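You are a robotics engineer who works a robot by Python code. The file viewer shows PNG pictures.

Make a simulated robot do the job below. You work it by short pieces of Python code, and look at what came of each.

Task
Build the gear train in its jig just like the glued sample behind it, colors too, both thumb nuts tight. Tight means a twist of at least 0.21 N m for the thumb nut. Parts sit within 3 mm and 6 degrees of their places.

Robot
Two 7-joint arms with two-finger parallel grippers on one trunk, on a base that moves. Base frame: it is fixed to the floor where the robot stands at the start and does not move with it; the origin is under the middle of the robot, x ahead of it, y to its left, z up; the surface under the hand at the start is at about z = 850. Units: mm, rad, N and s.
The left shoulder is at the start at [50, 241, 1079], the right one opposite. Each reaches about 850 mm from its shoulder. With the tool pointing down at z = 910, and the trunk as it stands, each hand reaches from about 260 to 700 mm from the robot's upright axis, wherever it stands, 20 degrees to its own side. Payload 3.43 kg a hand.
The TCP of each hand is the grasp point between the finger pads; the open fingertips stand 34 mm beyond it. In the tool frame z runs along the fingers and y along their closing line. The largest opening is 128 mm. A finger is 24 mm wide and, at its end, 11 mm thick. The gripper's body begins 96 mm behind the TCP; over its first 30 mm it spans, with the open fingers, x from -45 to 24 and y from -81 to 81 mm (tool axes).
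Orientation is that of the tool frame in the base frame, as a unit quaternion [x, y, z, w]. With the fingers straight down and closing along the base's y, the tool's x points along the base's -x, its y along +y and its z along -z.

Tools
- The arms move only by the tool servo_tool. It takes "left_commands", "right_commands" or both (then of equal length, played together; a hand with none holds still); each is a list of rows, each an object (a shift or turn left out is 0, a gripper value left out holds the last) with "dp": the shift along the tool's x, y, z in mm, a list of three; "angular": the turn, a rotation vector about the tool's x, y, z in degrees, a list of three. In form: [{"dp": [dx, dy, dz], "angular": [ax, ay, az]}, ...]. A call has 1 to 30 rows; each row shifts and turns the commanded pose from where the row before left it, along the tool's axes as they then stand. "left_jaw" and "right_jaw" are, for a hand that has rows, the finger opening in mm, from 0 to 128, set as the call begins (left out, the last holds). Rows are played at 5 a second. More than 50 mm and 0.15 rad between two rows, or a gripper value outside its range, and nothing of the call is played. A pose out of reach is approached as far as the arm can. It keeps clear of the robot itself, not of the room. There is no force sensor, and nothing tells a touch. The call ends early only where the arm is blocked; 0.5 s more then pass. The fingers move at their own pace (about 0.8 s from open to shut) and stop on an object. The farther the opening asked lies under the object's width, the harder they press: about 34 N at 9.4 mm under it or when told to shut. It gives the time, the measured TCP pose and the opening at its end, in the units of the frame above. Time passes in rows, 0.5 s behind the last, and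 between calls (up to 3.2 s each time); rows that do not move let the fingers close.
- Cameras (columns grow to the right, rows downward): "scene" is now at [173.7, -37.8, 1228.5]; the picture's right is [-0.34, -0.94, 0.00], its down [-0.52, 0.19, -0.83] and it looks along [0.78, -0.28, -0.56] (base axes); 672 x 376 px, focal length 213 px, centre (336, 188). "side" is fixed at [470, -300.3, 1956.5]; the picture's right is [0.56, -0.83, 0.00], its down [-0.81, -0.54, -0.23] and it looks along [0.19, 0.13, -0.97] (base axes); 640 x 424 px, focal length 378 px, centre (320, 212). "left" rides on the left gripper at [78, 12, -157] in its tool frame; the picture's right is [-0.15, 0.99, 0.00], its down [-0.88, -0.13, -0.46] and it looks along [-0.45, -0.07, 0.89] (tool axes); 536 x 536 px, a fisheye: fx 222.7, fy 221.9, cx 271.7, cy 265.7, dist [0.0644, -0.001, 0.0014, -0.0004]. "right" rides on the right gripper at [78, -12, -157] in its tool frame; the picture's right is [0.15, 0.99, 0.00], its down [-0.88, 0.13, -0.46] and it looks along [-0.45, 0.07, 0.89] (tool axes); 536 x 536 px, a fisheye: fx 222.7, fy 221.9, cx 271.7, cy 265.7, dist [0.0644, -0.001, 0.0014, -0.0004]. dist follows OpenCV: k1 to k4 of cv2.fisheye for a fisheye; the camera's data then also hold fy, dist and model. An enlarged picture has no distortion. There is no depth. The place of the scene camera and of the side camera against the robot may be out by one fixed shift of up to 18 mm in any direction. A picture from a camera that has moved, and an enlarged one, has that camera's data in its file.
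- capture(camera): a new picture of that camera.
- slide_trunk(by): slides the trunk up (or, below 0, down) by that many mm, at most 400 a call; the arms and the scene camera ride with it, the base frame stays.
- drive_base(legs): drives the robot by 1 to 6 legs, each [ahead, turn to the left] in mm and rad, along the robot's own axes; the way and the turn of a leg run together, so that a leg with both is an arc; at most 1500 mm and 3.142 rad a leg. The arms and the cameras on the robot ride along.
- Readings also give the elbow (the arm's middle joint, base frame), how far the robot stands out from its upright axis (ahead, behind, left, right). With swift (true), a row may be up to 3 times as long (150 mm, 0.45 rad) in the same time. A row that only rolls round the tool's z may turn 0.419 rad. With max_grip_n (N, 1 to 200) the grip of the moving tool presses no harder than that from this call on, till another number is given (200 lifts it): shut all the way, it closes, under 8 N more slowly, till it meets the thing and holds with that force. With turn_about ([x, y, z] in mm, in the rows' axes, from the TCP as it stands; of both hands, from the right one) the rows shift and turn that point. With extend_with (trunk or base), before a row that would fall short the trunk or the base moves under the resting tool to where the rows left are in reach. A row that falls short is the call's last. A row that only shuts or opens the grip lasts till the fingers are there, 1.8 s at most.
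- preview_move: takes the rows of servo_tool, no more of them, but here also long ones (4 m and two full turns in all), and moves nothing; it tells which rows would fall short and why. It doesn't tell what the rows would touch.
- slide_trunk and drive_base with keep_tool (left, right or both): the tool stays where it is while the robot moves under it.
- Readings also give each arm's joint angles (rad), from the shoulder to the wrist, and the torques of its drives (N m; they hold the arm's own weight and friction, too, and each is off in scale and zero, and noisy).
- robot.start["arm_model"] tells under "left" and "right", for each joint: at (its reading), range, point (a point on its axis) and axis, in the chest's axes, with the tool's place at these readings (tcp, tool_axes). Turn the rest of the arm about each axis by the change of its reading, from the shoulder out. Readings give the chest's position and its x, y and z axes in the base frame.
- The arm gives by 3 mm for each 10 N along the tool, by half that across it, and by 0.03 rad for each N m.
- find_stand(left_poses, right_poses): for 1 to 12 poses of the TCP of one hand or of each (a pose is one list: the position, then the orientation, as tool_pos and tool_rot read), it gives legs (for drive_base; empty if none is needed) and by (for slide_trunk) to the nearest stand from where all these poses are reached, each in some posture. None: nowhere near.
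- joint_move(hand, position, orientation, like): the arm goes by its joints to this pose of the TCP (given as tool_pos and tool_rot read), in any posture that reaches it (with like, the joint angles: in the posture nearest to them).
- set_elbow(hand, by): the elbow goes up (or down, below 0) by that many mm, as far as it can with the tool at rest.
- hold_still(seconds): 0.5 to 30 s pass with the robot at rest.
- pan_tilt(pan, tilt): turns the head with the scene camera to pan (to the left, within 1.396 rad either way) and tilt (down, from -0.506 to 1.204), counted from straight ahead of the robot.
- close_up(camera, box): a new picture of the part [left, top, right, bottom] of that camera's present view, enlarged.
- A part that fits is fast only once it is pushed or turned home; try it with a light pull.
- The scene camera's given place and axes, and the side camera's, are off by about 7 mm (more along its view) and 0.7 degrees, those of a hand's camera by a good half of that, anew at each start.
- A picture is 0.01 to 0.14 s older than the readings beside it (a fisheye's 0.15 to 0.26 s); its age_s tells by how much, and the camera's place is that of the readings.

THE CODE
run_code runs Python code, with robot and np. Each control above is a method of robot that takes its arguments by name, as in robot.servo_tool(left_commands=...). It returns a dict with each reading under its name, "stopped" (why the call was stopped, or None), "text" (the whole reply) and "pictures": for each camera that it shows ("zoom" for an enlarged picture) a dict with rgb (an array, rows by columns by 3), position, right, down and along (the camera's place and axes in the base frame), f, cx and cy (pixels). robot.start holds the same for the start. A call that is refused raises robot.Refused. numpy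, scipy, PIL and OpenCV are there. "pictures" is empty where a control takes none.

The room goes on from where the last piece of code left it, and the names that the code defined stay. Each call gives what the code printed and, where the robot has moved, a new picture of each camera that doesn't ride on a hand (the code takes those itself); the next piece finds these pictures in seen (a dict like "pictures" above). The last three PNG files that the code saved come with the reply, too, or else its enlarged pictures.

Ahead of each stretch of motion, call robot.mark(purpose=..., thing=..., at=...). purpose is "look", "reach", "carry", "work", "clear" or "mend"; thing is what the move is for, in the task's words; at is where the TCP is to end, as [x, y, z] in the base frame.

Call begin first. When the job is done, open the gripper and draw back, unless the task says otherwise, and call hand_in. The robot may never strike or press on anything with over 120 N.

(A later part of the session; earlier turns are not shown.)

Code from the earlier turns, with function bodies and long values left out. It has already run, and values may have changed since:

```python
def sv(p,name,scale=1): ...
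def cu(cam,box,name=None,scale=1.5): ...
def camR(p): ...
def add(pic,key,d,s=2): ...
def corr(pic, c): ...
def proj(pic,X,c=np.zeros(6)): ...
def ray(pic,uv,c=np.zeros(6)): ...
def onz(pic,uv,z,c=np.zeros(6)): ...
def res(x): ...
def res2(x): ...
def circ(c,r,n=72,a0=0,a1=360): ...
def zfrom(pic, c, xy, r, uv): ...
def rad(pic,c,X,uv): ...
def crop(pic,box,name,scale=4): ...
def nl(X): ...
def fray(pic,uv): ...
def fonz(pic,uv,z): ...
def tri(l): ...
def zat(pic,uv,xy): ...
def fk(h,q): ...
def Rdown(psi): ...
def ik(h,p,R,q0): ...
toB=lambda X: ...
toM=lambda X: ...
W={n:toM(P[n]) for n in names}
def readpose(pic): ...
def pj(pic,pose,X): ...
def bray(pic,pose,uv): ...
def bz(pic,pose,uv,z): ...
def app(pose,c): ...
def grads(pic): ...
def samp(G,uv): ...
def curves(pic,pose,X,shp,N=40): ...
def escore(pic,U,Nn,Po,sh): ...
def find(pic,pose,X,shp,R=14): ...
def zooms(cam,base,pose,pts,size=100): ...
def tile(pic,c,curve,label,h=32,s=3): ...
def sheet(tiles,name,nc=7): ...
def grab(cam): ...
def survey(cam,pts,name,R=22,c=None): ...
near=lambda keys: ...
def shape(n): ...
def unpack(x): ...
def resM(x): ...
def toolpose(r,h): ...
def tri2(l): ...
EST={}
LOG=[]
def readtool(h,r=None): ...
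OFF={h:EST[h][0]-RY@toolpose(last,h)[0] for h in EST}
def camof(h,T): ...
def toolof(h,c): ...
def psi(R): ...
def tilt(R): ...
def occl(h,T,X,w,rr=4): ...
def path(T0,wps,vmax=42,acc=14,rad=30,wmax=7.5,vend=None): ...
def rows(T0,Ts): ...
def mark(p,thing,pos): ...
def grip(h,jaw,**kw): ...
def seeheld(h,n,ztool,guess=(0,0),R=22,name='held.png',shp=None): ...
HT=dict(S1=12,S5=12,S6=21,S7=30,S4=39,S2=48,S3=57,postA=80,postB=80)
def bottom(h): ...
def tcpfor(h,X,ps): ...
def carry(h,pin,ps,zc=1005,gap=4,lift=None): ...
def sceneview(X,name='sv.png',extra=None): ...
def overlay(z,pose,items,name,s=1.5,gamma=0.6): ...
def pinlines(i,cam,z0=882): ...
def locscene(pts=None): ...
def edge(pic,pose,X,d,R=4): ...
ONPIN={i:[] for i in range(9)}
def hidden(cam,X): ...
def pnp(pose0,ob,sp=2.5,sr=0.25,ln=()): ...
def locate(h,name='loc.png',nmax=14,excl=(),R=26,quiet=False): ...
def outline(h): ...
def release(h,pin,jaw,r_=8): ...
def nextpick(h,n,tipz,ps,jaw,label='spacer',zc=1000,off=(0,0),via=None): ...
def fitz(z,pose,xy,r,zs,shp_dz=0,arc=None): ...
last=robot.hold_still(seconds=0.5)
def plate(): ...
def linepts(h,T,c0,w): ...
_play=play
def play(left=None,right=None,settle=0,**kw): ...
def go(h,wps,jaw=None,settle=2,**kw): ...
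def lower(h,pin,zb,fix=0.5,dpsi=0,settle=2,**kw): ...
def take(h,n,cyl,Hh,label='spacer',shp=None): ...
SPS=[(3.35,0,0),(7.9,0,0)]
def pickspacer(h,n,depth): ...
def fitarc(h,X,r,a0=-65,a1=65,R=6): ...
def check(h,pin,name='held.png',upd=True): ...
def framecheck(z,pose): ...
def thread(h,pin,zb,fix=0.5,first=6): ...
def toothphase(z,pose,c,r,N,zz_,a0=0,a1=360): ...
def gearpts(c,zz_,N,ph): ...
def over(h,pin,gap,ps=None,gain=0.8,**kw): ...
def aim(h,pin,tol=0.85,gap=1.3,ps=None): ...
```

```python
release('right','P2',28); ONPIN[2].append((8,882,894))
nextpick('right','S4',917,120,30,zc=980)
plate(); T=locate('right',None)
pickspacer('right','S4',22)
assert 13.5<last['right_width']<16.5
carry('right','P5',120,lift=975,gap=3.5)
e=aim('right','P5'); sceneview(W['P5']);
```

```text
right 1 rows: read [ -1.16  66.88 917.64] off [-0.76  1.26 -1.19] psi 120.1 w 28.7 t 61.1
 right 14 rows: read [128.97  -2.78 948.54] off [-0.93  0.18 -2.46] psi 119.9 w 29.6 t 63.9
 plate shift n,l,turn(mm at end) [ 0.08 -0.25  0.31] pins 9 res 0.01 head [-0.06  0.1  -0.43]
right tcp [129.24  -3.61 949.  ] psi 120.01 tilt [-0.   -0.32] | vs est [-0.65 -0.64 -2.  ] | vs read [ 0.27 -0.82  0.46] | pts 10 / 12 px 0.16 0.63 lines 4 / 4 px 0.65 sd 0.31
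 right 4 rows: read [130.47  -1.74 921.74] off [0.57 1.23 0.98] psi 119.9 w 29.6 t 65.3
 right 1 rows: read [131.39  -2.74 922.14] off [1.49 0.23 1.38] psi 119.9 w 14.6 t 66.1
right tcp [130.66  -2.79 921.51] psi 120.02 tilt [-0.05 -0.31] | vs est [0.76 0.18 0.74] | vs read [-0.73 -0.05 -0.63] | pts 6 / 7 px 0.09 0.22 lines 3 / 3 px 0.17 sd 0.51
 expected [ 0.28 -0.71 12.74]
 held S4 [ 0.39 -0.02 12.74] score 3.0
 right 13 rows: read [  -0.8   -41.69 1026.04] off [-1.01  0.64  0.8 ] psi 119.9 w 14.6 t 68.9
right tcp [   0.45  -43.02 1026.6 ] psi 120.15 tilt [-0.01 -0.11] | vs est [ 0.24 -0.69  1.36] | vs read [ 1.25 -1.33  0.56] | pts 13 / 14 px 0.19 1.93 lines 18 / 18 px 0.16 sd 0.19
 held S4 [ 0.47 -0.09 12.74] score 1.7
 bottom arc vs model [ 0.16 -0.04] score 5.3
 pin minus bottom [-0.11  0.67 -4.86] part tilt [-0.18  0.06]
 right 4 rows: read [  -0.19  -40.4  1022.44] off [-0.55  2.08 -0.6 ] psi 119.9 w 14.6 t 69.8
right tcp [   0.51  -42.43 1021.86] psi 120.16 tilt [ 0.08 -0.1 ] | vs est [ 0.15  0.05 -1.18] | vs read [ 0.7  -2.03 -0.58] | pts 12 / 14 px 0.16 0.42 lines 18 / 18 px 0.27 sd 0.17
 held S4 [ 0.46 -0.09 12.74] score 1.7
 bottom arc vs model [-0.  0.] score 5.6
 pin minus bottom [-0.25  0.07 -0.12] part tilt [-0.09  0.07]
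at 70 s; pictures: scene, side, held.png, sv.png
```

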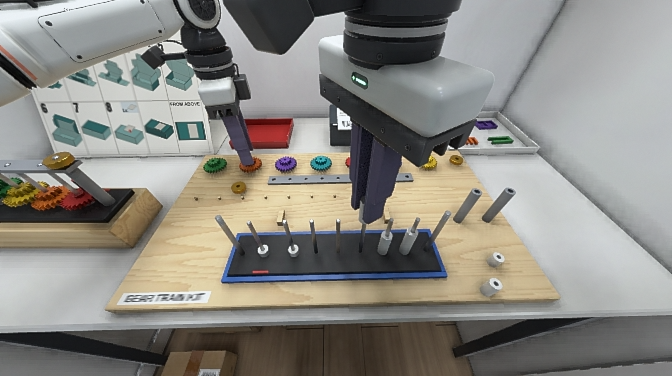

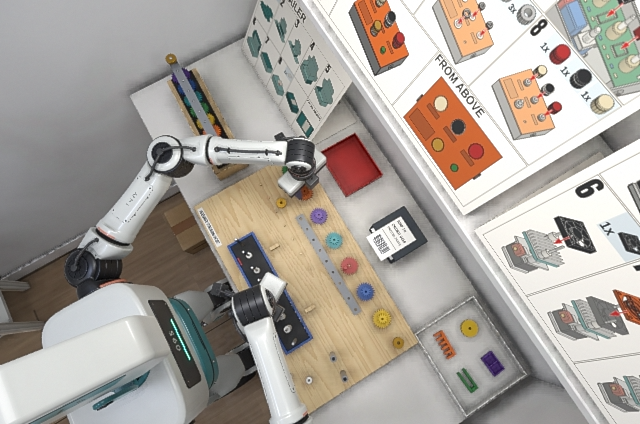

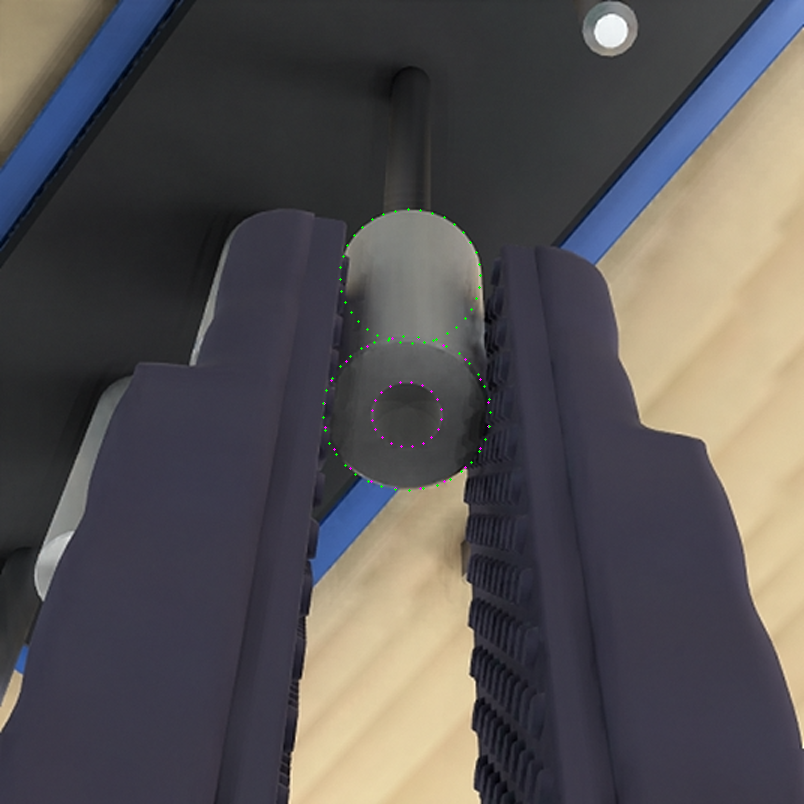

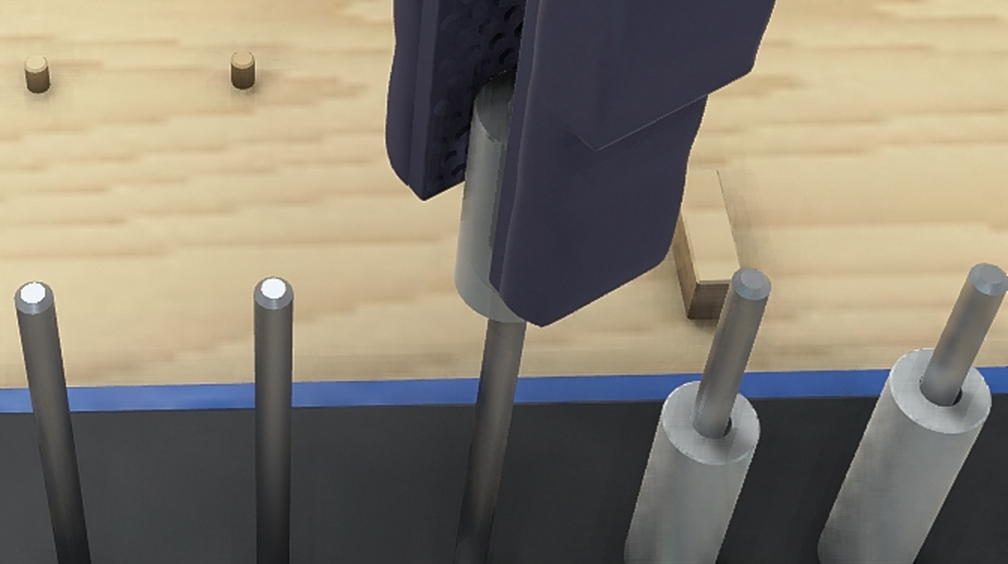

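```python
thread('right','P5',881.7,fix=0.5)
release('right','P5',28); ONPIN[5].append((8,882,921))
p=EST['right'][0]; e=np.array([*W['S7'][:2],908+34])
TR=path((p,Rdown(120)),[([p[0],p[1],1040],None,30),([e[0],e[1],1025],120),(e,120,25),(e-[0,0,26],120,16)],rad=[18,40,1]); play(right=TR,preview=True)
```

```text
right 3 rows: read [  -0.84  -41.6  1014.54] off [-1.22  0.79 -1.2 ] psi 119.9 w 14.6 t 70.7
 right 7 rows: read [  0.44 -42.2  932.44] off [ 0.06  0.19 -1.  ] psi 120.1 w 14.6 t 72.4
 bottom by reading 880.7  torques [8.17, 0.11, 5.7, -3.8, -0.35, -0.77, -0.01]
 right 1 rows: read [  1.64 -40.3  933.84] off [1.26 2.09 0.4 ] psi 120.1 w 27.6 t 73.1
16 rows every row is in reach
at 73 s; pictures: scene, side
```

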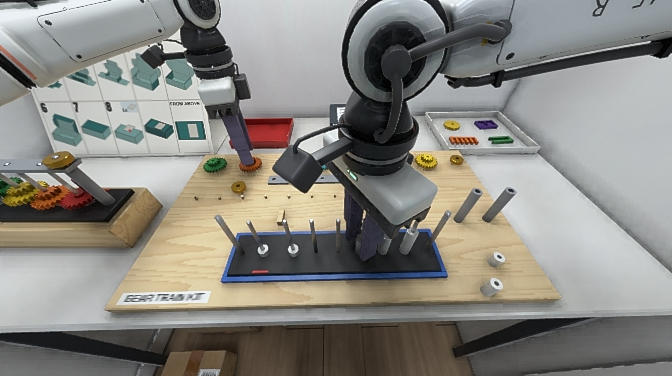

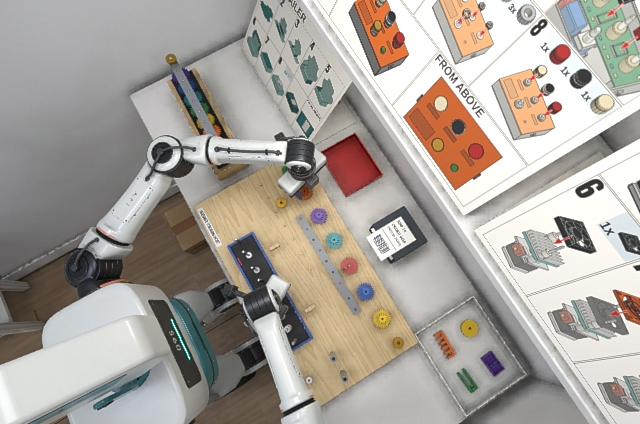

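```python
nextpick('right','S7',908,120,30,zc=1003)
plate(); T=locate('right',None)
pickspacer('right','S7',20)
assert 13.5<last['right_width']<16.5
carry('right','P4',120,lift=998,gap=3.5)
e=aim('right','P4'); sceneview(W['P4']);
```

```text
right 17 rows: read [ -62.96 -219.96  941.54] off [-0.23  3.33 -0.46] psi 120.1 w 30.0 t 76.6
 plate shift n,l,turn(mm at end) [0.02 0.01 0.31] pins 9 res 0.02 head [-0.09  0.08  0.21]
right tcp [ -63.02 -220.87  941.09] psi 120.08 tilt [-0.13 -0.05] | vs est [-0.28  2.42 -0.91] | vs read [-0.06 -0.91 -0.45] | pts 5 / 7 px 0.13 0.18 lines 12 / 12 px 0.07 sd 0.11
 right 4 rows: read [ -63.88 -225.71  914.34] off [-1.14 -2.42  0.27] psi 120.1 w 30.0 t 77.8
 right 1 rows: read [ -62.18 -225.79  915.54] off [ 0.55 -2.5   1.47] psi 120.1 w 14.3 t 78.6
right tcp [ -62.9  -225.51  915.63] psi 120.06 tilt [-0.12  0.02] | vs est [-0.16 -2.21  1.56] | vs read [-0.72  0.28  0.09] | pts 2 / 4 px 0.02 0.03 lines 12 / 12 px 0.13 sd 0.3
 expected [ 1.81  1.28 15.56]
 held S7 [ 1.78 -0.05 15.56] score 2.1
 right 16 rows: read [   1.05   -2.27 1015.04] off [ 0.12  4.24 -4.02] psi 120.1 w 14.3 t 81.9
right tcp [   1.27   -4.23 1016.9 ] psi 120.06 tilt [-0.08  0.08] | vs est [ 0.33  2.28 -2.16] | vs read [ 0.21 -1.96  1.86] | pts 13 / 14 px 0.17 0.63 lines 18 / 18 px 0.06 sd 0.14
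 held S7 [ 1.73 -0.03 15.56] score 1.8
 bottom arc vs model [-0.2   0.06] score 5.1
 pin minus bottom [-0.42 -2.2  -1.34] part tilt [ 0.21 -0.2 ]
 right 4 rows: read [  -0.24   -6.76 1017.04] off [-1.18 -0.77  0.18] psi 120.1 w 14.3 t 82.8
right tcp [   1.44   -6.83 1017.62] psi 120.07 tilt [-0.07  0.04] | vs est [ 0.51 -0.84  0.76] | vs read [ 1.68 -0.07  0.58] | pts 13 / 14 px 0.14 0.53 lines 20 / 20 px 0.06 sd 0.15
 held S7 [ 1.73 -0.02 15.56] score 1.9
 bottom arc vs model [0.   0.02] score 5.3
 pin minus bottom [-0.61  0.42 -2.06] part tilt [ 0.25 -0.21]
at 83 s; pictures: scene, side, held.png, sv.png
```

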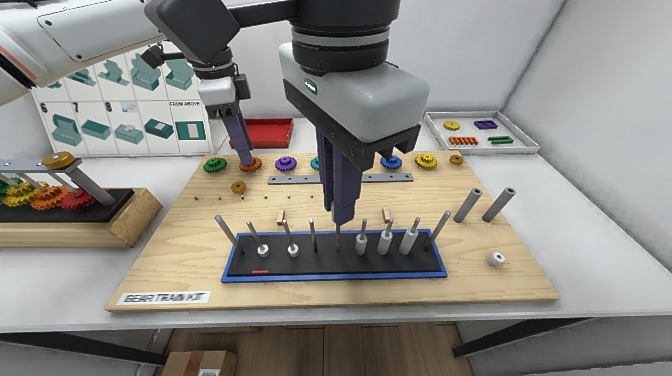

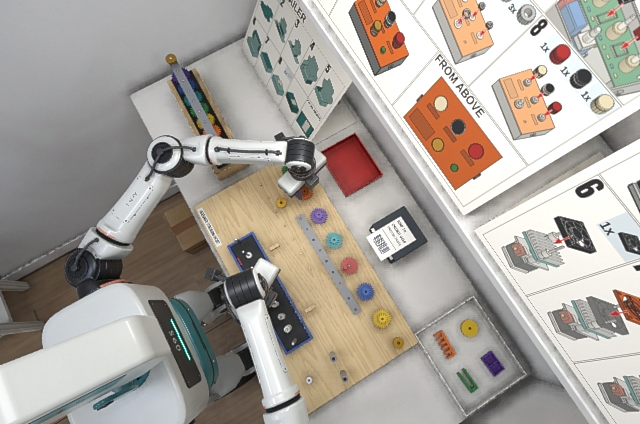

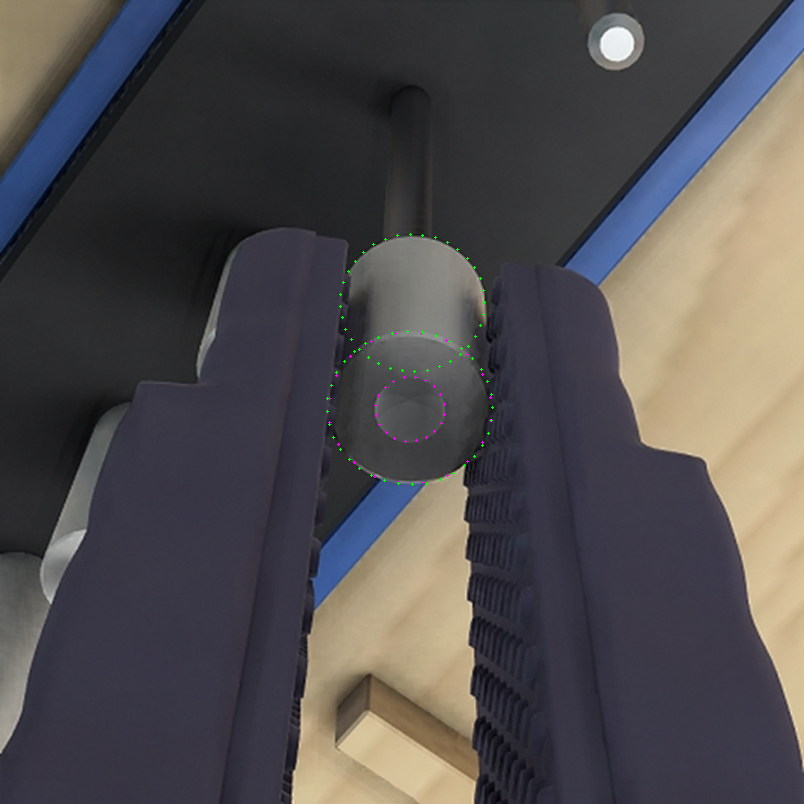

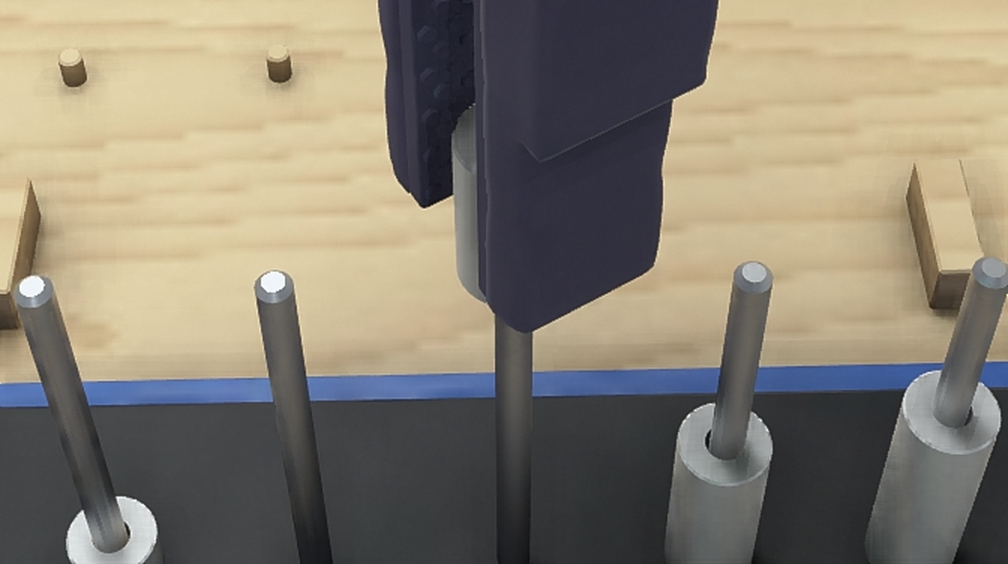

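```python
thread('right','P4',881.7,fix=0.5)
acc=np.zeros(3)
for h,T,T0,E,n in LOG:
    if h=='right': acc=acc+T[0]-E[0]; print(T[0],'err',acc,'tilt',tilt(T[1]))
```

```text
right 4 rows: read [   1.19   -6.52 1010.14] off [0.06 0.1  0.58] psi 120.1 w 14.3 t 83.9
 right 7 rows: read [  0.66  -6.33 928.14] off [-0.47  0.29  0.88] psi 120.1 w 14.3 t 85.7
 bottom by reading 882.6  torques [8.63, 1.74, 5.77, -3.47, -0.11, 0.04, -0.01]
[ 179.94 -268.72  943.37] err [ 0.94 -0.72 -0.63] tilt [-0.07 -0.15]
[ 180.16 -268.65  943.48] err [ 1.16 -0.65 -0.52] tilt [-0.08 -0.11]
[ 178.18 -267.49  906.95] err [ 0.41 -0.2  -1.39] tilt [-0.14 -0.1 ]
[   1.63   67.95 1010.74] err [ 2.28  2.12 -1.28] tilt [-0.06 -0.01]
[  -1.43   65.13 1009.3 ] err [ 0.76  1.11 -0.41] tilt [ 0.04 -0.04]
[  -1.49   64.53 1008.01] err [-0.16  0.03 -0.83] tilt [-0.   -0.07]
[  -0.48   65.51 1009.06] err [-0.08  0.05  0.22] tilt [-0.02 -0.05]
[129.24  -3.61 949.  ] err [-0.73 -0.59 -1.78] tilt [-0.   -0.32]
[130.66  -2.79 921.51] err [ 0.03 -0.41 -1.04] tilt [-0.05 -0.31]
[   0.45  -43.02 1026.6 ] err [ 0.27 -1.1   0.32] tilt [-0.01 -0.11]
[   0.51  -42.43 1021.86] err [ 0.42 -1.05 -0.86] tilt [ 0.08 -0.1 ]
[ -63.02 -220.87  941.09] err [ 0.13  1.37 -1.77] tilt [-0.13 -0.05]
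[ -62.9  -225.51  915.63] err [-0.03 -0.84 -0.2 ] tilt [-0.12  0.02]
[   1.27   -4.23 1016.9 ] err [ 0.3   1.44 -2.36] tilt [-0.08  0.08]
[   1.44   -6.83 1017.62] err [ 0.81  0.6  -1.61] tilt [-0.07  0.04]
at 86 s; pictures: scene, side
```

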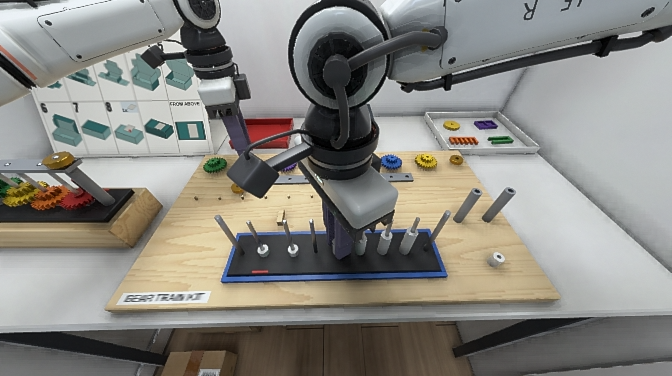

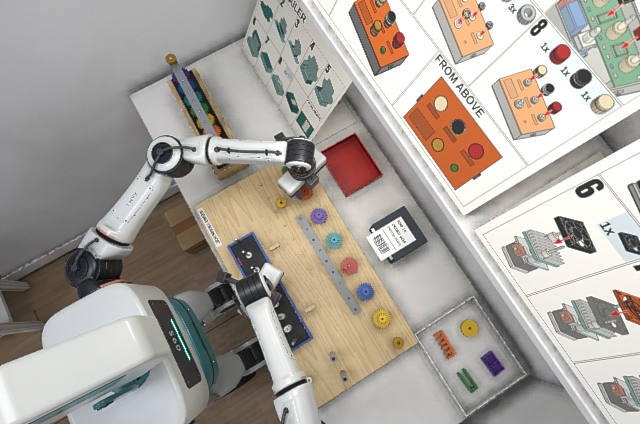

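```python
NOM={'right':EST['right'][0]-np.array([0.4,0.55,-0.7]),'left':EST['left'][0]+np.array([1.5,-0.5,-0.3])}
def play(left=None,right=None,settle=0,**kw):
    N=max(len(t) for t in(left,right) if t is not None)+settle
    pad=lambda t: None if t is None else list(t)+[t[-1]]*(N-len(t))
    d={h:t[-1][0]-EST[h][0] for h,t in[('left',left),('right',right)] if t is not None}
    _play(pad(left),pad(right),**kw)
    if not kw.get('preview'):
        for h in d: NOM[h]=NOM[h]+d[h]
_locate=locate
def locate(h,name=None,learn=0.2,**kw):
    T=_locate(h,name,**kw); NOM[h]=NOM[h]+learn*(T[0]-NOM[h]); return T
def blend(h,rho): EST[h]=(NOM[h]+rho*(EST[h][0]-NOM[h]),EST[h][1])
def go(h,wps,jaw=None,settle=2,rho=0.,**kw):
    pk={k:kw.pop(k) for k in list(kw) if k in('vmax','acc','rad','wmax')}
    blend(h,rho); T=EST[h]; T0=(T[0],Rdown(psi(T[1]))); EST[h]=T0
    play(**{h:path(T0,wps,**pk),h[0]+'j':jaw},settle=settle,**kw)
def over(h,pin,gap,ps=None,**kw):
    T=EST[h]; e=W[pin]+[0,0,gap]-(T[0]+T[1]@bottom(h)); ps0=psi(T[1]); ps=ps0 if ps is None else ps
    go(h,[(T[0]+e+(Rdown(ps0)-Rdown(ps))@bottom(h),ps)],rho=0.55,**dict(dict(vmax=6,acc=4),**kw))
def pickspacer(h,n,depth):
    e=np.array([W[n][0],W[n][1],W[n][2]-depth+34]); mark('reach','spacer' if n[0]=='S' else 'post',e)
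    go(h,[(e,None)],vmax=16,acc=8,settle=0,rho=0.3); grip(h,0)
    take(h,n,[(8,0,HT[n])],HT[n],'spacer' if n[0]=='S' else 'post',SPS if n[0]=='S' else [(4.4,0,0),(7.9,0,0)])
    assert 13.5<last[h+'_width']<16.5
def nextpick(h,n,tipz,ps,jaw,label='spacer',zc=1000,off=(0,0),via=None):
    p=EST[h][0]; e=np.array([W[n][0]+off[0],W[n][1]+off[1],tipz+34]); mark('reach',label,e)
    go(h,[([p[0],p[1],zc+34+14],None,30)]+(via or [])+[([e[0],e[1],max(e[2]+45,zc+34-20)],ps),(e,ps,25)],jaw=jaw,rad=[18]+[40]*(len(via or [])+1))
release('right','P4',28); ONPIN[4].append((8,882,912))
nextpick('right','S6',899,120,30,zc=1010)
plate(); T=locate('right')
pickspacer('right','S6',15)
carry('right','P3',120,lift=1003,gap=2.5)
e=aim('right','P3'); sceneview(W['P3']);
```

```text
right 1 rows: read [  1.04  -7.37 928.64] off [-0.09 -0.75  1.38] psi 119.5 w 28.3 t 86.6
 right 19 rows: read [ -24.75 -257.93  933.94] off [-4.7  -2.02  0.94] psi 119.7 w 29.5 t 90.5
 plate shift n,l,turn(mm at end) [0.1  0.1  0.32] pins 9 res 0.01 head [ 0.    0.13 -1.12]
right tcp [ -23.29 -257.21  933.8 ] psi 119.67 tilt [-0.01 -0.2 ] | vs est [-3.24 -1.3   0.8 ] | vs read [ 1.46  0.72 -0.14] | pts 6 / 7 px 0.16 0.24 lines 5 / 5 px 0.17 sd 0.1
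 right 4 rows: read [ -20.92 -254.34  910.74] off [-0.87  1.57  0.7 ] psi 119.7 w 29.5 t 91.7
 right 1 rows: read [ -20.34 -254.39  910.74] off [-0.29  1.52  0.7 ] psi 119.7 w 14.6 t 92.5
right tcp [ -21.28 -255.09  909.98] psi 119.63 tilt [-0.01 -0.09] | vs est [-1.23  0.82 -0.06] | vs read [-0.93 -0.69 -0.76] | pts 3 / 4 px 0.06 0.07 lines 4 / 5 px 0.05 sd 0.3
 expected [-1.3   0.68 18.94]
 held S6 [-1.02 -0.05 18.94] score 2.2
 right 17 rows: read [  -1.31   32.04 1012.44] off [-0.85  1.13 -0.  ] psi 120.1 w 14.6 t 96.0
right tcp [  -0.87   31.68 1012.4 ] psi 120.13 tilt [-0.11 -0.08] | vs est [-0.41  0.77 -0.04] | vs read [ 0.44 -0.36 -0.04] | pts 11 / 12 px 0.20 1.31 lines 18 / 18 px 0.15 sd 0.21
 held S6 [-1.07 -0.07 18.94] score 2.3
 bottom arc vs model [-0.09 -0.02] score 5.0
 pin minus bottom [ 0.45 -0.63 -2.46] part tilt [-0.03 -0.33]
at 96 s; pictures: scene, side, held.png, sv.png
```

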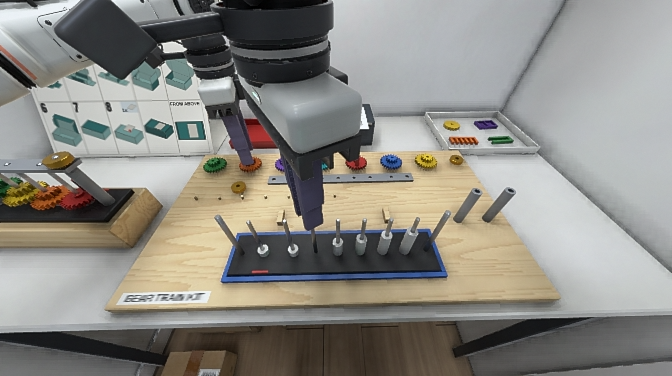

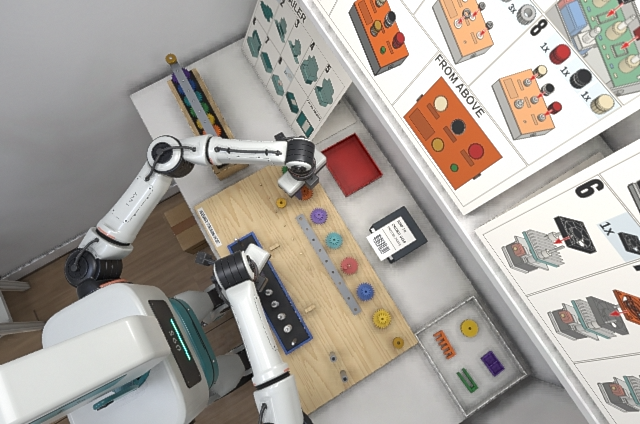

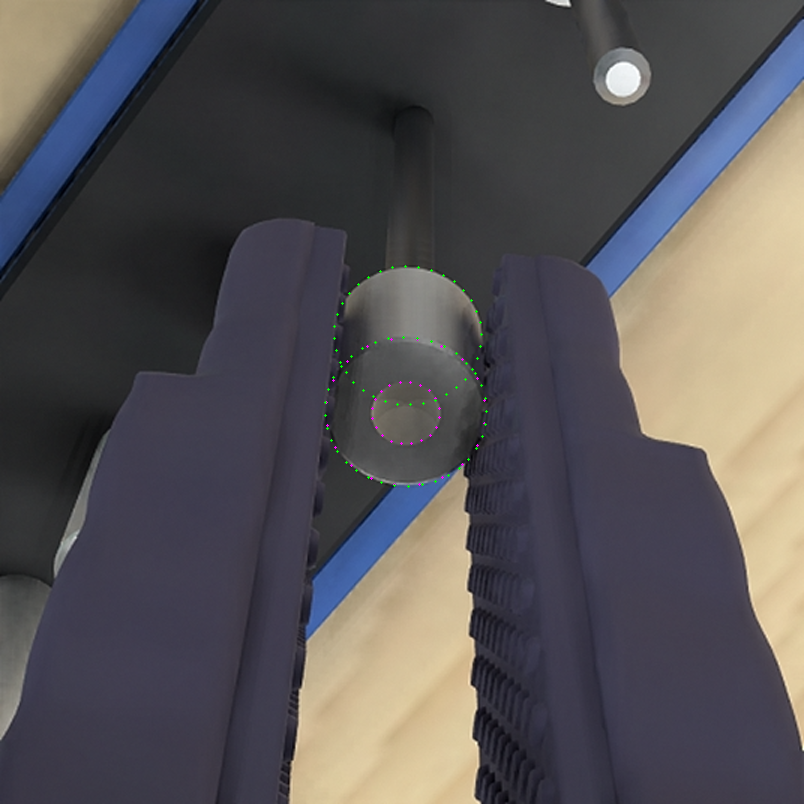

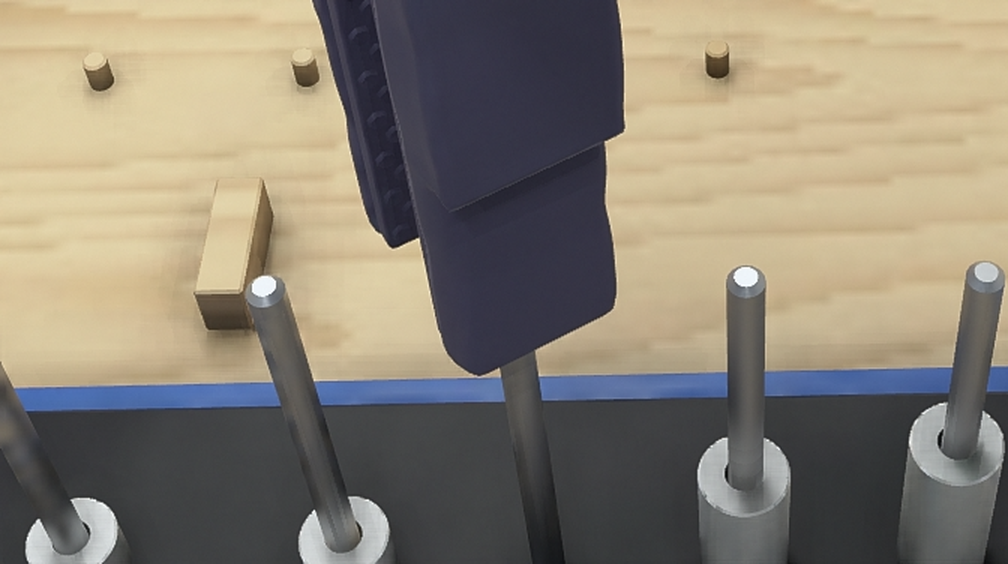

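```python
thread('right','P3',881.7,fix=0.5)
release('right','P3',28); ONPIN[3].append((8,882,903))
nextpick('right','postA',958,120,30,label='post',zc=995)
plate(); T=locate('right')
pickspacer('right','postA',42)
p=EST['right'][0]; e=tcpfor('right',W['P0']+[0,0,3],120)
play(right=path((p,Rdown(120)),[([p[0],p[1],1050],None),([e[0]+10,e[1],e[2]+20],120),(e,120),(e-[0,0,104],120)],rad=[35,15,1]),preview=True)
```

```text
right 4 rows: read [  -2.03   31.7  1002.94] off [-1.39  0.33 -1.  ] psi 120.2 w 14.6 t 97.2
 right 7 rows: read [ -2.7   32.16 921.64] off [-2.05  0.79 -0.  ] psi 120.1 w 14.6 t 98.9
 bottom by reading 881.7  torques [7.86, 2.19, 5.45, -1.01, 1.04, 0.46, 0.03]
 right 1 rows: read [ -3.62  30.83 921.34] off [-2.97 -0.54 -0.3 ] psi 120.1 w 28.7 t 99.7
 right 18 rows: read [  62.51 -235.59  991.34] off [-2.44 -0.64 -0.66] psi 120.1 w 29.7 t 103.5
 plate shift n,l,turn(mm at end) [-0.06  0.1   0.25] pins 9 res 0.01 head [-0.14  0.13  0.38]
right tcp [  62.51 -236.48  991.85] psi 120.01 tilt [-0.13 -0.1 ] | vs est [-2.44 -1.53 -0.15] | vs read [ 0.   -0.89  0.51] | pts 8 / 10 px 0.18 1.35 lines 20 / 20 px 0.41 sd 0.22
 right 6 rows: read [  64.58 -232.5   941.84] off [-0.37  2.45 -0.11] psi 120.1 w 29.7 t 105.0
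 right 1 rows: read [  64.54 -232.63  941.74] off [-0.42  2.31 -0.21] psi 120.1 w 14.8 t 105.8
right tcp [  64.14 -233.7   941.66] psi 120.10 tilt [0.06 0.07] | vs est [-0.82  1.24 -0.3 ] | vs read [-0.4  -1.07 -0.08] | pts 7 / 7 px 0.08 0.21 lines 16 / 16 px 0.14 sd 0.14
 expected [-1.48  0.09 -8.3 ]
 held postA [-1.46 -0.06 -8.3 ] score 2.2
22 rows right hand would fall short: row 14, 15 (row 14: the arm would meet the robot's body; short by 16.0 mm and 0.0 rad; another posture of the arm reaches the last pose; with extend_with the robot looks for a place from which the rows are in reach)
at 106 s; pictures: scene, side, held.png
```

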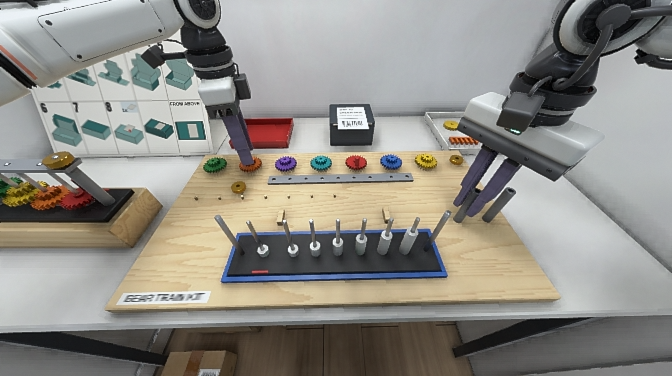

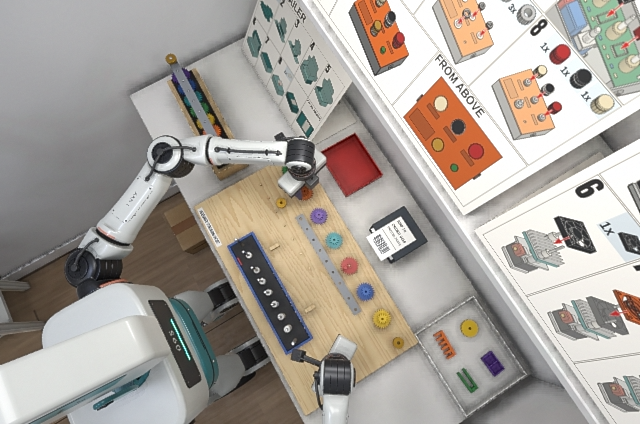

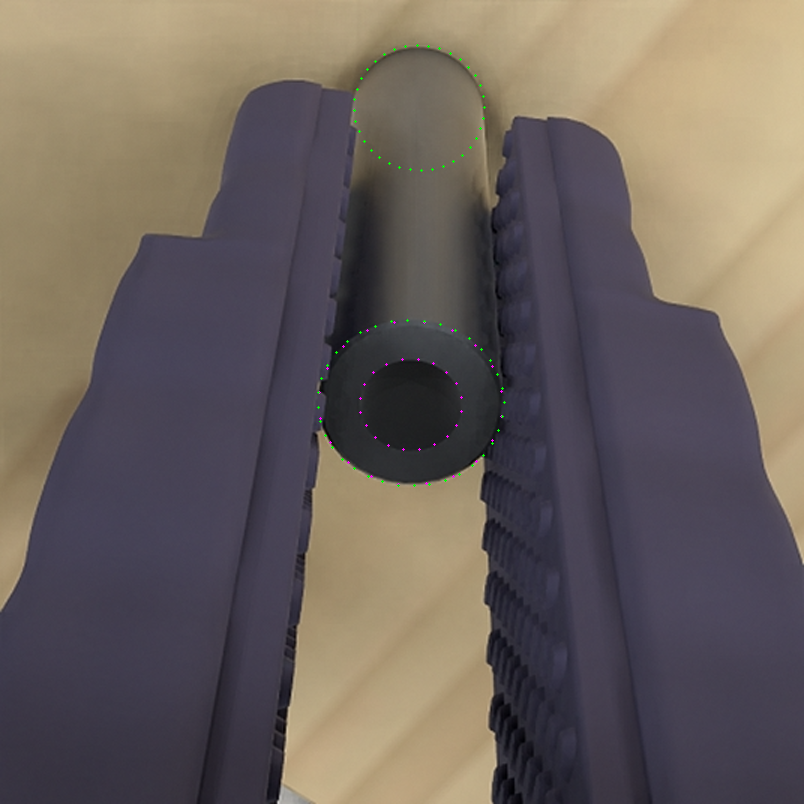

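```python
p=EST['right'][0]
for ps,top in [(120,8),(90,8),(150,8),(120,0)]:
    e=tcpfor('right',W['P0']+[0,0,3],ps)
    TR=path((p,Rdown(120)),[([p[0],p[1],1020],None),([e[0]+45,e[1]-25,e[2]+top],ps),(e+[0,0,top],ps),(e-[0,0,104],ps)],rad=[35,20,4])
    print(ps,top); play(right=TR,preview=True)
print(np.array([t[0] for t in TR]))
print(last['right_joint angles'],last['right_elbow'])
```

```text
120 8
21 rows right hand would fall short: row 13, 14, 15 (row 13: the arm would meet the robot's body; short by 7.0 mm and 0.0 rad; another posture of the arm reaches the last pose; with extend_with the robot looks for a place from which the rows are in reach)
90 8
21 rows right hand would fall short: row 13, 15 (row 13: the arm would meet the robot's body; short by 10.0 mm and 0.017 rad; another posture of the arm reaches the last pose; with extend_with the robot looks for a place from which the rows are in reach)
150 8
21 rows right hand would fall short: row 14, 15 (row 14: the arm would meet the robot's body; short by 21.0 mm and 0.0 rad; another posture of the arm reaches the last pose; with extend_with the robot looks for a place from which the rows are in reach)
120 0
21 rows right hand would fall short: row 14, 15, 16 (row 14: the arm would meet the robot's body; short by 10.0 mm and 0.0 rad; another posture of the arm reaches the last pose; with extend_with the robot looks for a place from which the rows are in reach)
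[[  64.14 -233.7   948.37]
 [  64.14 -233.7   968.51]
 [  64.02 -231.54 1000.52]
 [  62.69 -207.15 1022.22]
 [  60.64 -169.46 1026.72]
 [  58.41 -128.61 1030.99]
 [  56.18  -87.76 1035.26]
 [  53.95  -46.91 1039.54]
 [  51.73   -6.06 1043.81]
 [  49.5    34.79 1048.08]
 [  47.34   74.39 1052.22]
 [  45.79  102.87 1055.2 ]
 [  41.52  121.93 1057.  ]
 [  27.88  135.62 1057.66]
 [   9.14  146.04 1057.66]
 [  -0.25  151.26 1055.49]
 [  -0.5   151.39 1041.09]
 [  -0.5   151.39 1013.43]
 [  -0.5   151.39  980.52]
 [  -0.5   151.39  960.39]
 [  -0.5   151.39  953.66]]
[2.093, 0.86, -1.897, 1.916, -1.232, 1.532, -1.117] [112.9, -546.3, 1181.8]
at 106 s; pictures: scene, side
```

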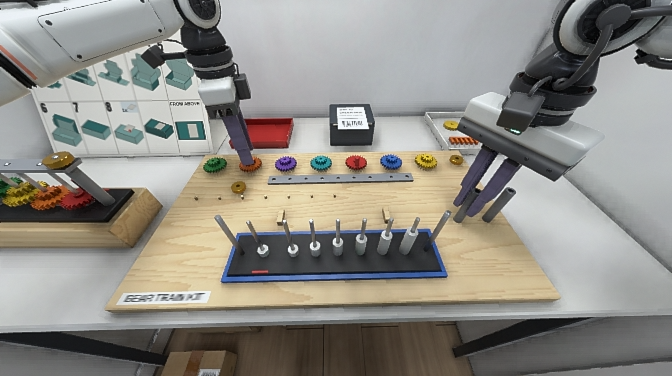

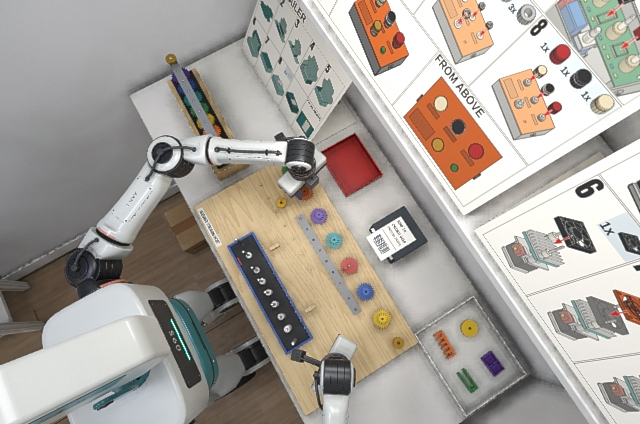

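```python
for dz in (40,70,100):
    e=tcpfor('right',W['P0']+[0,0,3],120)-[0,0,dz]
    TR=path((p,Rdown(120)),[([p[0],p[1],1020-dz+25],None),([e[0]+45,e[1]-25,e[2]+20],120),(e+[0,0,20],120),(e-[0,0,104],120)],rad=[25,20,4])
    print(dz); play(right=TR,preview=True)
```

```text
40
22 rows right hand would fall short: row 15, 16 (row 15: the arm would meet the robot's body; short by 11.0 mm and 0.0 rad; another posture of the arm reaches the last pose; with extend_with the robot looks for a place from which the rows are in reach)
70
21 rows right hand would fall short: row 15 (row 15: the arm would meet the robot's body; short by 8.0 mm and 0.0 rad; another posture of the arm reaches the last pose; with extend_with the robot looks for a place from which the rows are in reach)
100
20 rows every row is in reach
at 106 s; pictures: scene, side
```

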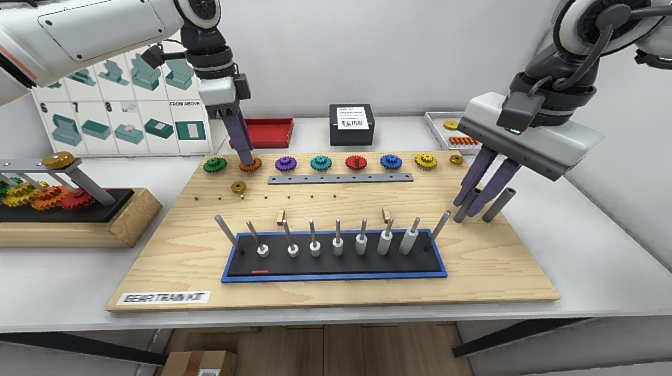

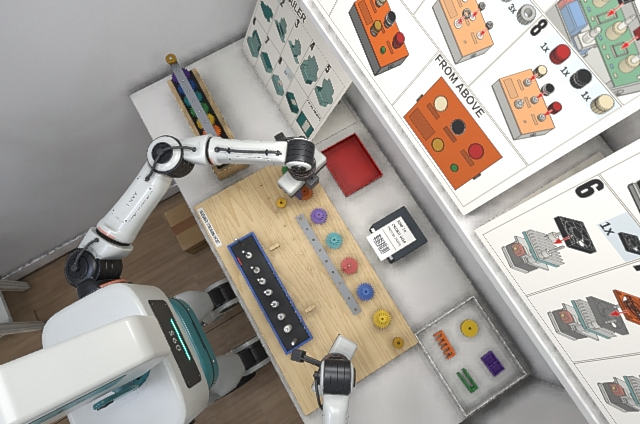

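```python
e=tcpfor('right',W['P0']+[0,0,3],120)
for v,top,nn in [(16,12,45),(12,12,30),(20,12,70)]:
    TR=path((p,Rdown(120)),[([p[0],p[1],1030],None),([e[0]+nn,e[1]-70,e[2]+top],120),(e+[0,0,top],120,v),(e,120,v),(e-[0,0,104],120,30)],rad=[35,20,6,1])
    print(v,top,nn); play(right=TR,preview=True)
for k,t in enumerate(TR): print(k+1,t[0])
```

```text
16 12 45
24 rows right hand would fall short: row 16, 17, 18 (row 16: the arm would meet the robot's body; short by 7.0 mm and 0.0 rad; another posture of the arm reaches the last pose; with extend_with the robot looks for a place from which the rows are in reach)
12 12 30
25 rows right hand would fall short: row 17, 18, 19 (row 17: the arm would meet the robot's body; short by 10.0 mm and 0.0 rad; another posture of the arm reaches the last pose; with extend_with the robot looks for a place from which the rows are in reach)
20 12 70
24 rows right hand would fall short: row 16, 17, 18 (row 16: the arm would meet the robot's body; short by 17.0 mm and 0.0 rad; another posture of the arm reaches the last pose; with extend_with the robot looks for a place from which the rows are in reach)
1 [  64.14 -233.7   948.33]
2 [  64.14 -233.7   968.37]
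3 [  64.14 -233.45 1000.7 ]
4 [  64.43 -216.82 1028.92]
5 [  65.02 -182.02 1036.51]
6 [  65.71 -141.34 1041.63]
7 [  66.4  -100.64 1046.75]
8 [  67.1   -59.94 1051.87]
9 [  67.79  -19.25 1056.99]
10 [  68.48   21.16 1062.08]
11 [  69.01   52.55 1066.03]
12 [  68.06   72.99 1068.44]
13 [  59.81   90.48 1069.59]
14 [  46.31  104.58 1069.66]
15 [  32.5   118.4  1069.66]
16 [  18.69  132.21 1069.66]
17 [   5.91  144.99 1069.66]
18 [  -0.25  151.15 1066.18]
19 [  -0.5   151.39 1055.63]
20 [  -0.5   151.39 1037.85]
21 [  -0.5   151.39 1009.42]
22 [ -0.5  151.39 980.38]
23 [ -0.5  151.39 960.35]
24 [ -0.5  151.39 953.66]
at 106 s; pictures: scene, side
```

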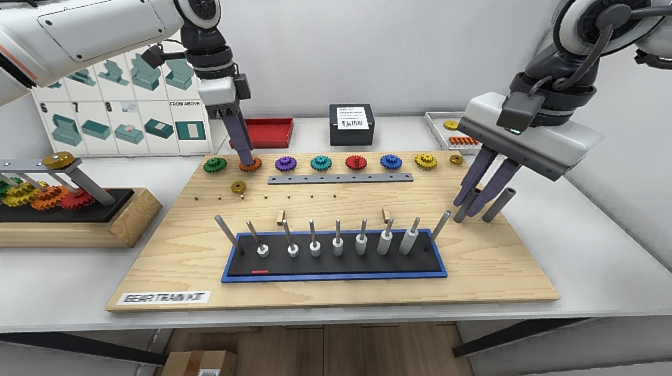

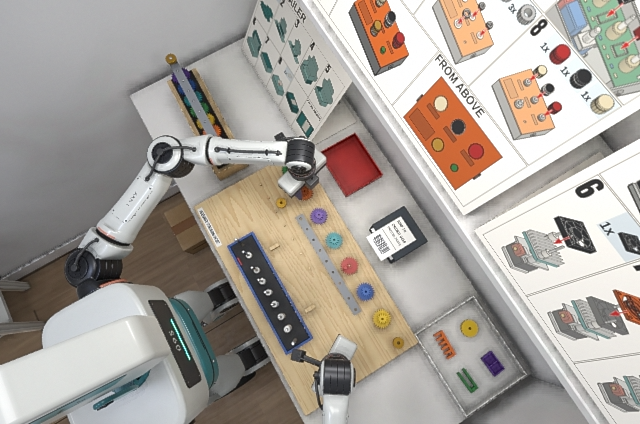

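```python
e=tcpfor('right',W['P0']+[0,0,3],120)
TR=path((p,Rdown(120)),[([p[0],p[1],1030],None),([e[0]+20,e[1]-50,e[2]+12],120),(e+[0,0,12],120,16),(e,120,16)],rad=[35,20,6]); TR=TR+[TR[-1]]*4
TL=path(EST['left'],[(EST['left'][0]+[-30,120,100],None)])
play(left=TL,right=TR,preview=True)
play(right=TR,preview=True)
for d in ([0,-36,-40],[20,0,0],[40,0,0],[0,0,-100],[0,0,-140]):
    T2=path((p,Rdown(120)),[([p[0],p[1],1030+min(0,d[2]+20)],None),([e[0]+20+d[0],e[1]-50+d[1],e[2]+12+d[2]],120),(e+d+[0,0,12],120,16),(e+d,120,16)],rad=[35,20,6]); T2=T2+[T2[-1]]*4
    print(d); play(right=T2,preview=True)
```

```text
22 rows right hand would fall short: row 15, 16 (row 15: the arm would meet the robot's body; short by 8.0 mm and 0.0 rad; the last pose is in reach with the trunk moved by 100.0 mm; with extend_with the robot looks for a place from which the rows are in reach)
22 rows right hand would fall short: row 15, 16 (row 15: the arm would meet the robot's body; short by 8.0 mm and 0.0 rad; the last pose is in reach with the trunk moved by 100.0 mm; with extend_with the robot looks for a place from which the rows are in reach)
[0, -36, -40]
20 rows every row is in reach
[20, 0, 0]
22 rows right hand would fall short: row 15, 16 (row 15: the arm would meet the robot's body; short by 15.0 mm and 0.0 rad; the last pose is in reach with the trunk moved by 100.0 mm; with extend_with the robot looks for a place from which the rows are in reach)
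[40, 0, 0]
22 rows right hand would fall short: row 14, 15, 16 (row 14: the arm would meet the robot's body; short by 8.0 mm and 0.0 rad; no clear posture reaches the last pose from here; it does with the tool turned by [0.262, 0.017, 0.0] rad about the base axes; with extend_with the robot looks for a place from which the rows are in reach)
[0, 0, -100]
21 rows every row is in reach
[0, 0, -140]
20 rows every row is in reach
at 106 s; pictures: scene, side
```

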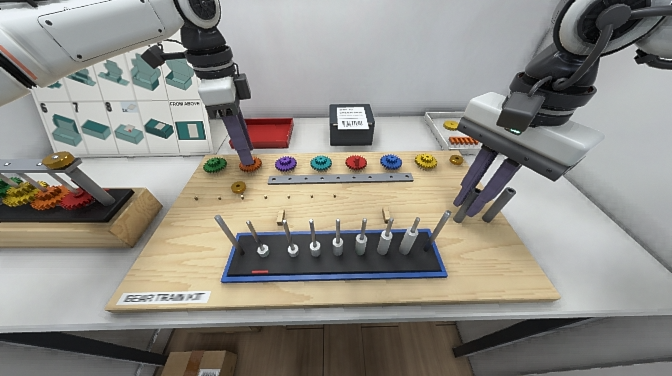

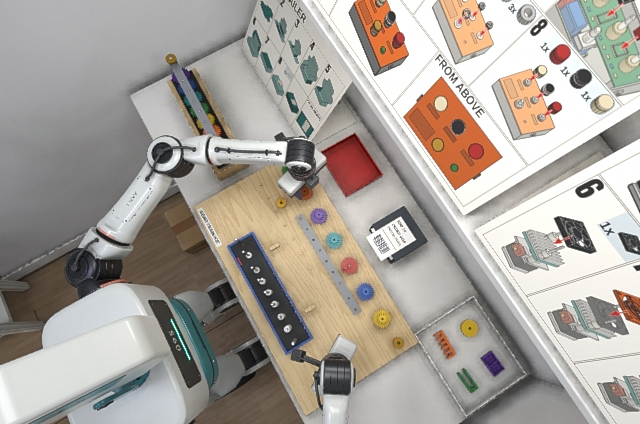

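```python
mark('carry','post',EST['right'][0]+[0,0,110])
before={h:readtool(h)[0] for h in EST}
last=robot.slide_trunk(by=110); print(last['stopped'],last['chest position'],last['t'])
for h in EST:
    print(h,readtool(h)[0]-before[h]); EST[h]=(EST[h][0]+[0,0,110],EST[h][1]); NOM[h]=NOM[h]+[0,0,110]
T=locate('right')
p=EST['right'][0]; e=tcpfor('right',W['P0']+[0,0,2.5],120)
WP=[([e[0]+25,e[1]-70,e[2]+18],120),(e+[0,0,20],120),(e,120,14)]
TR=path((p,Rdown(120)),WP+[(e-[0,0,104],120)],rad=[30,14,1]); play(right=TR,preview=True)
```

```text
None [102.9, -23.1, 1188.7] 107.7
left [  0.02  -1.43 110.2 ]
right [ -0.29  -1.02 108.9 ]
right tcp [  64.8  -233.43 1051.54] psi 120.02 tilt [-0.17 -0.14] | vs est [ 0.66  0.27 -0.12] | vs read [0.55 0.22 0.9 ] | pts 9 / 12 px 0.28 0.57 lines 21 / 21 px 0.60 sd 0.41
20 rows every row is in reach
at 108 s; pictures: scene, side, 557_zoom.png, 558_zoom.png, 559_zoom.png
```

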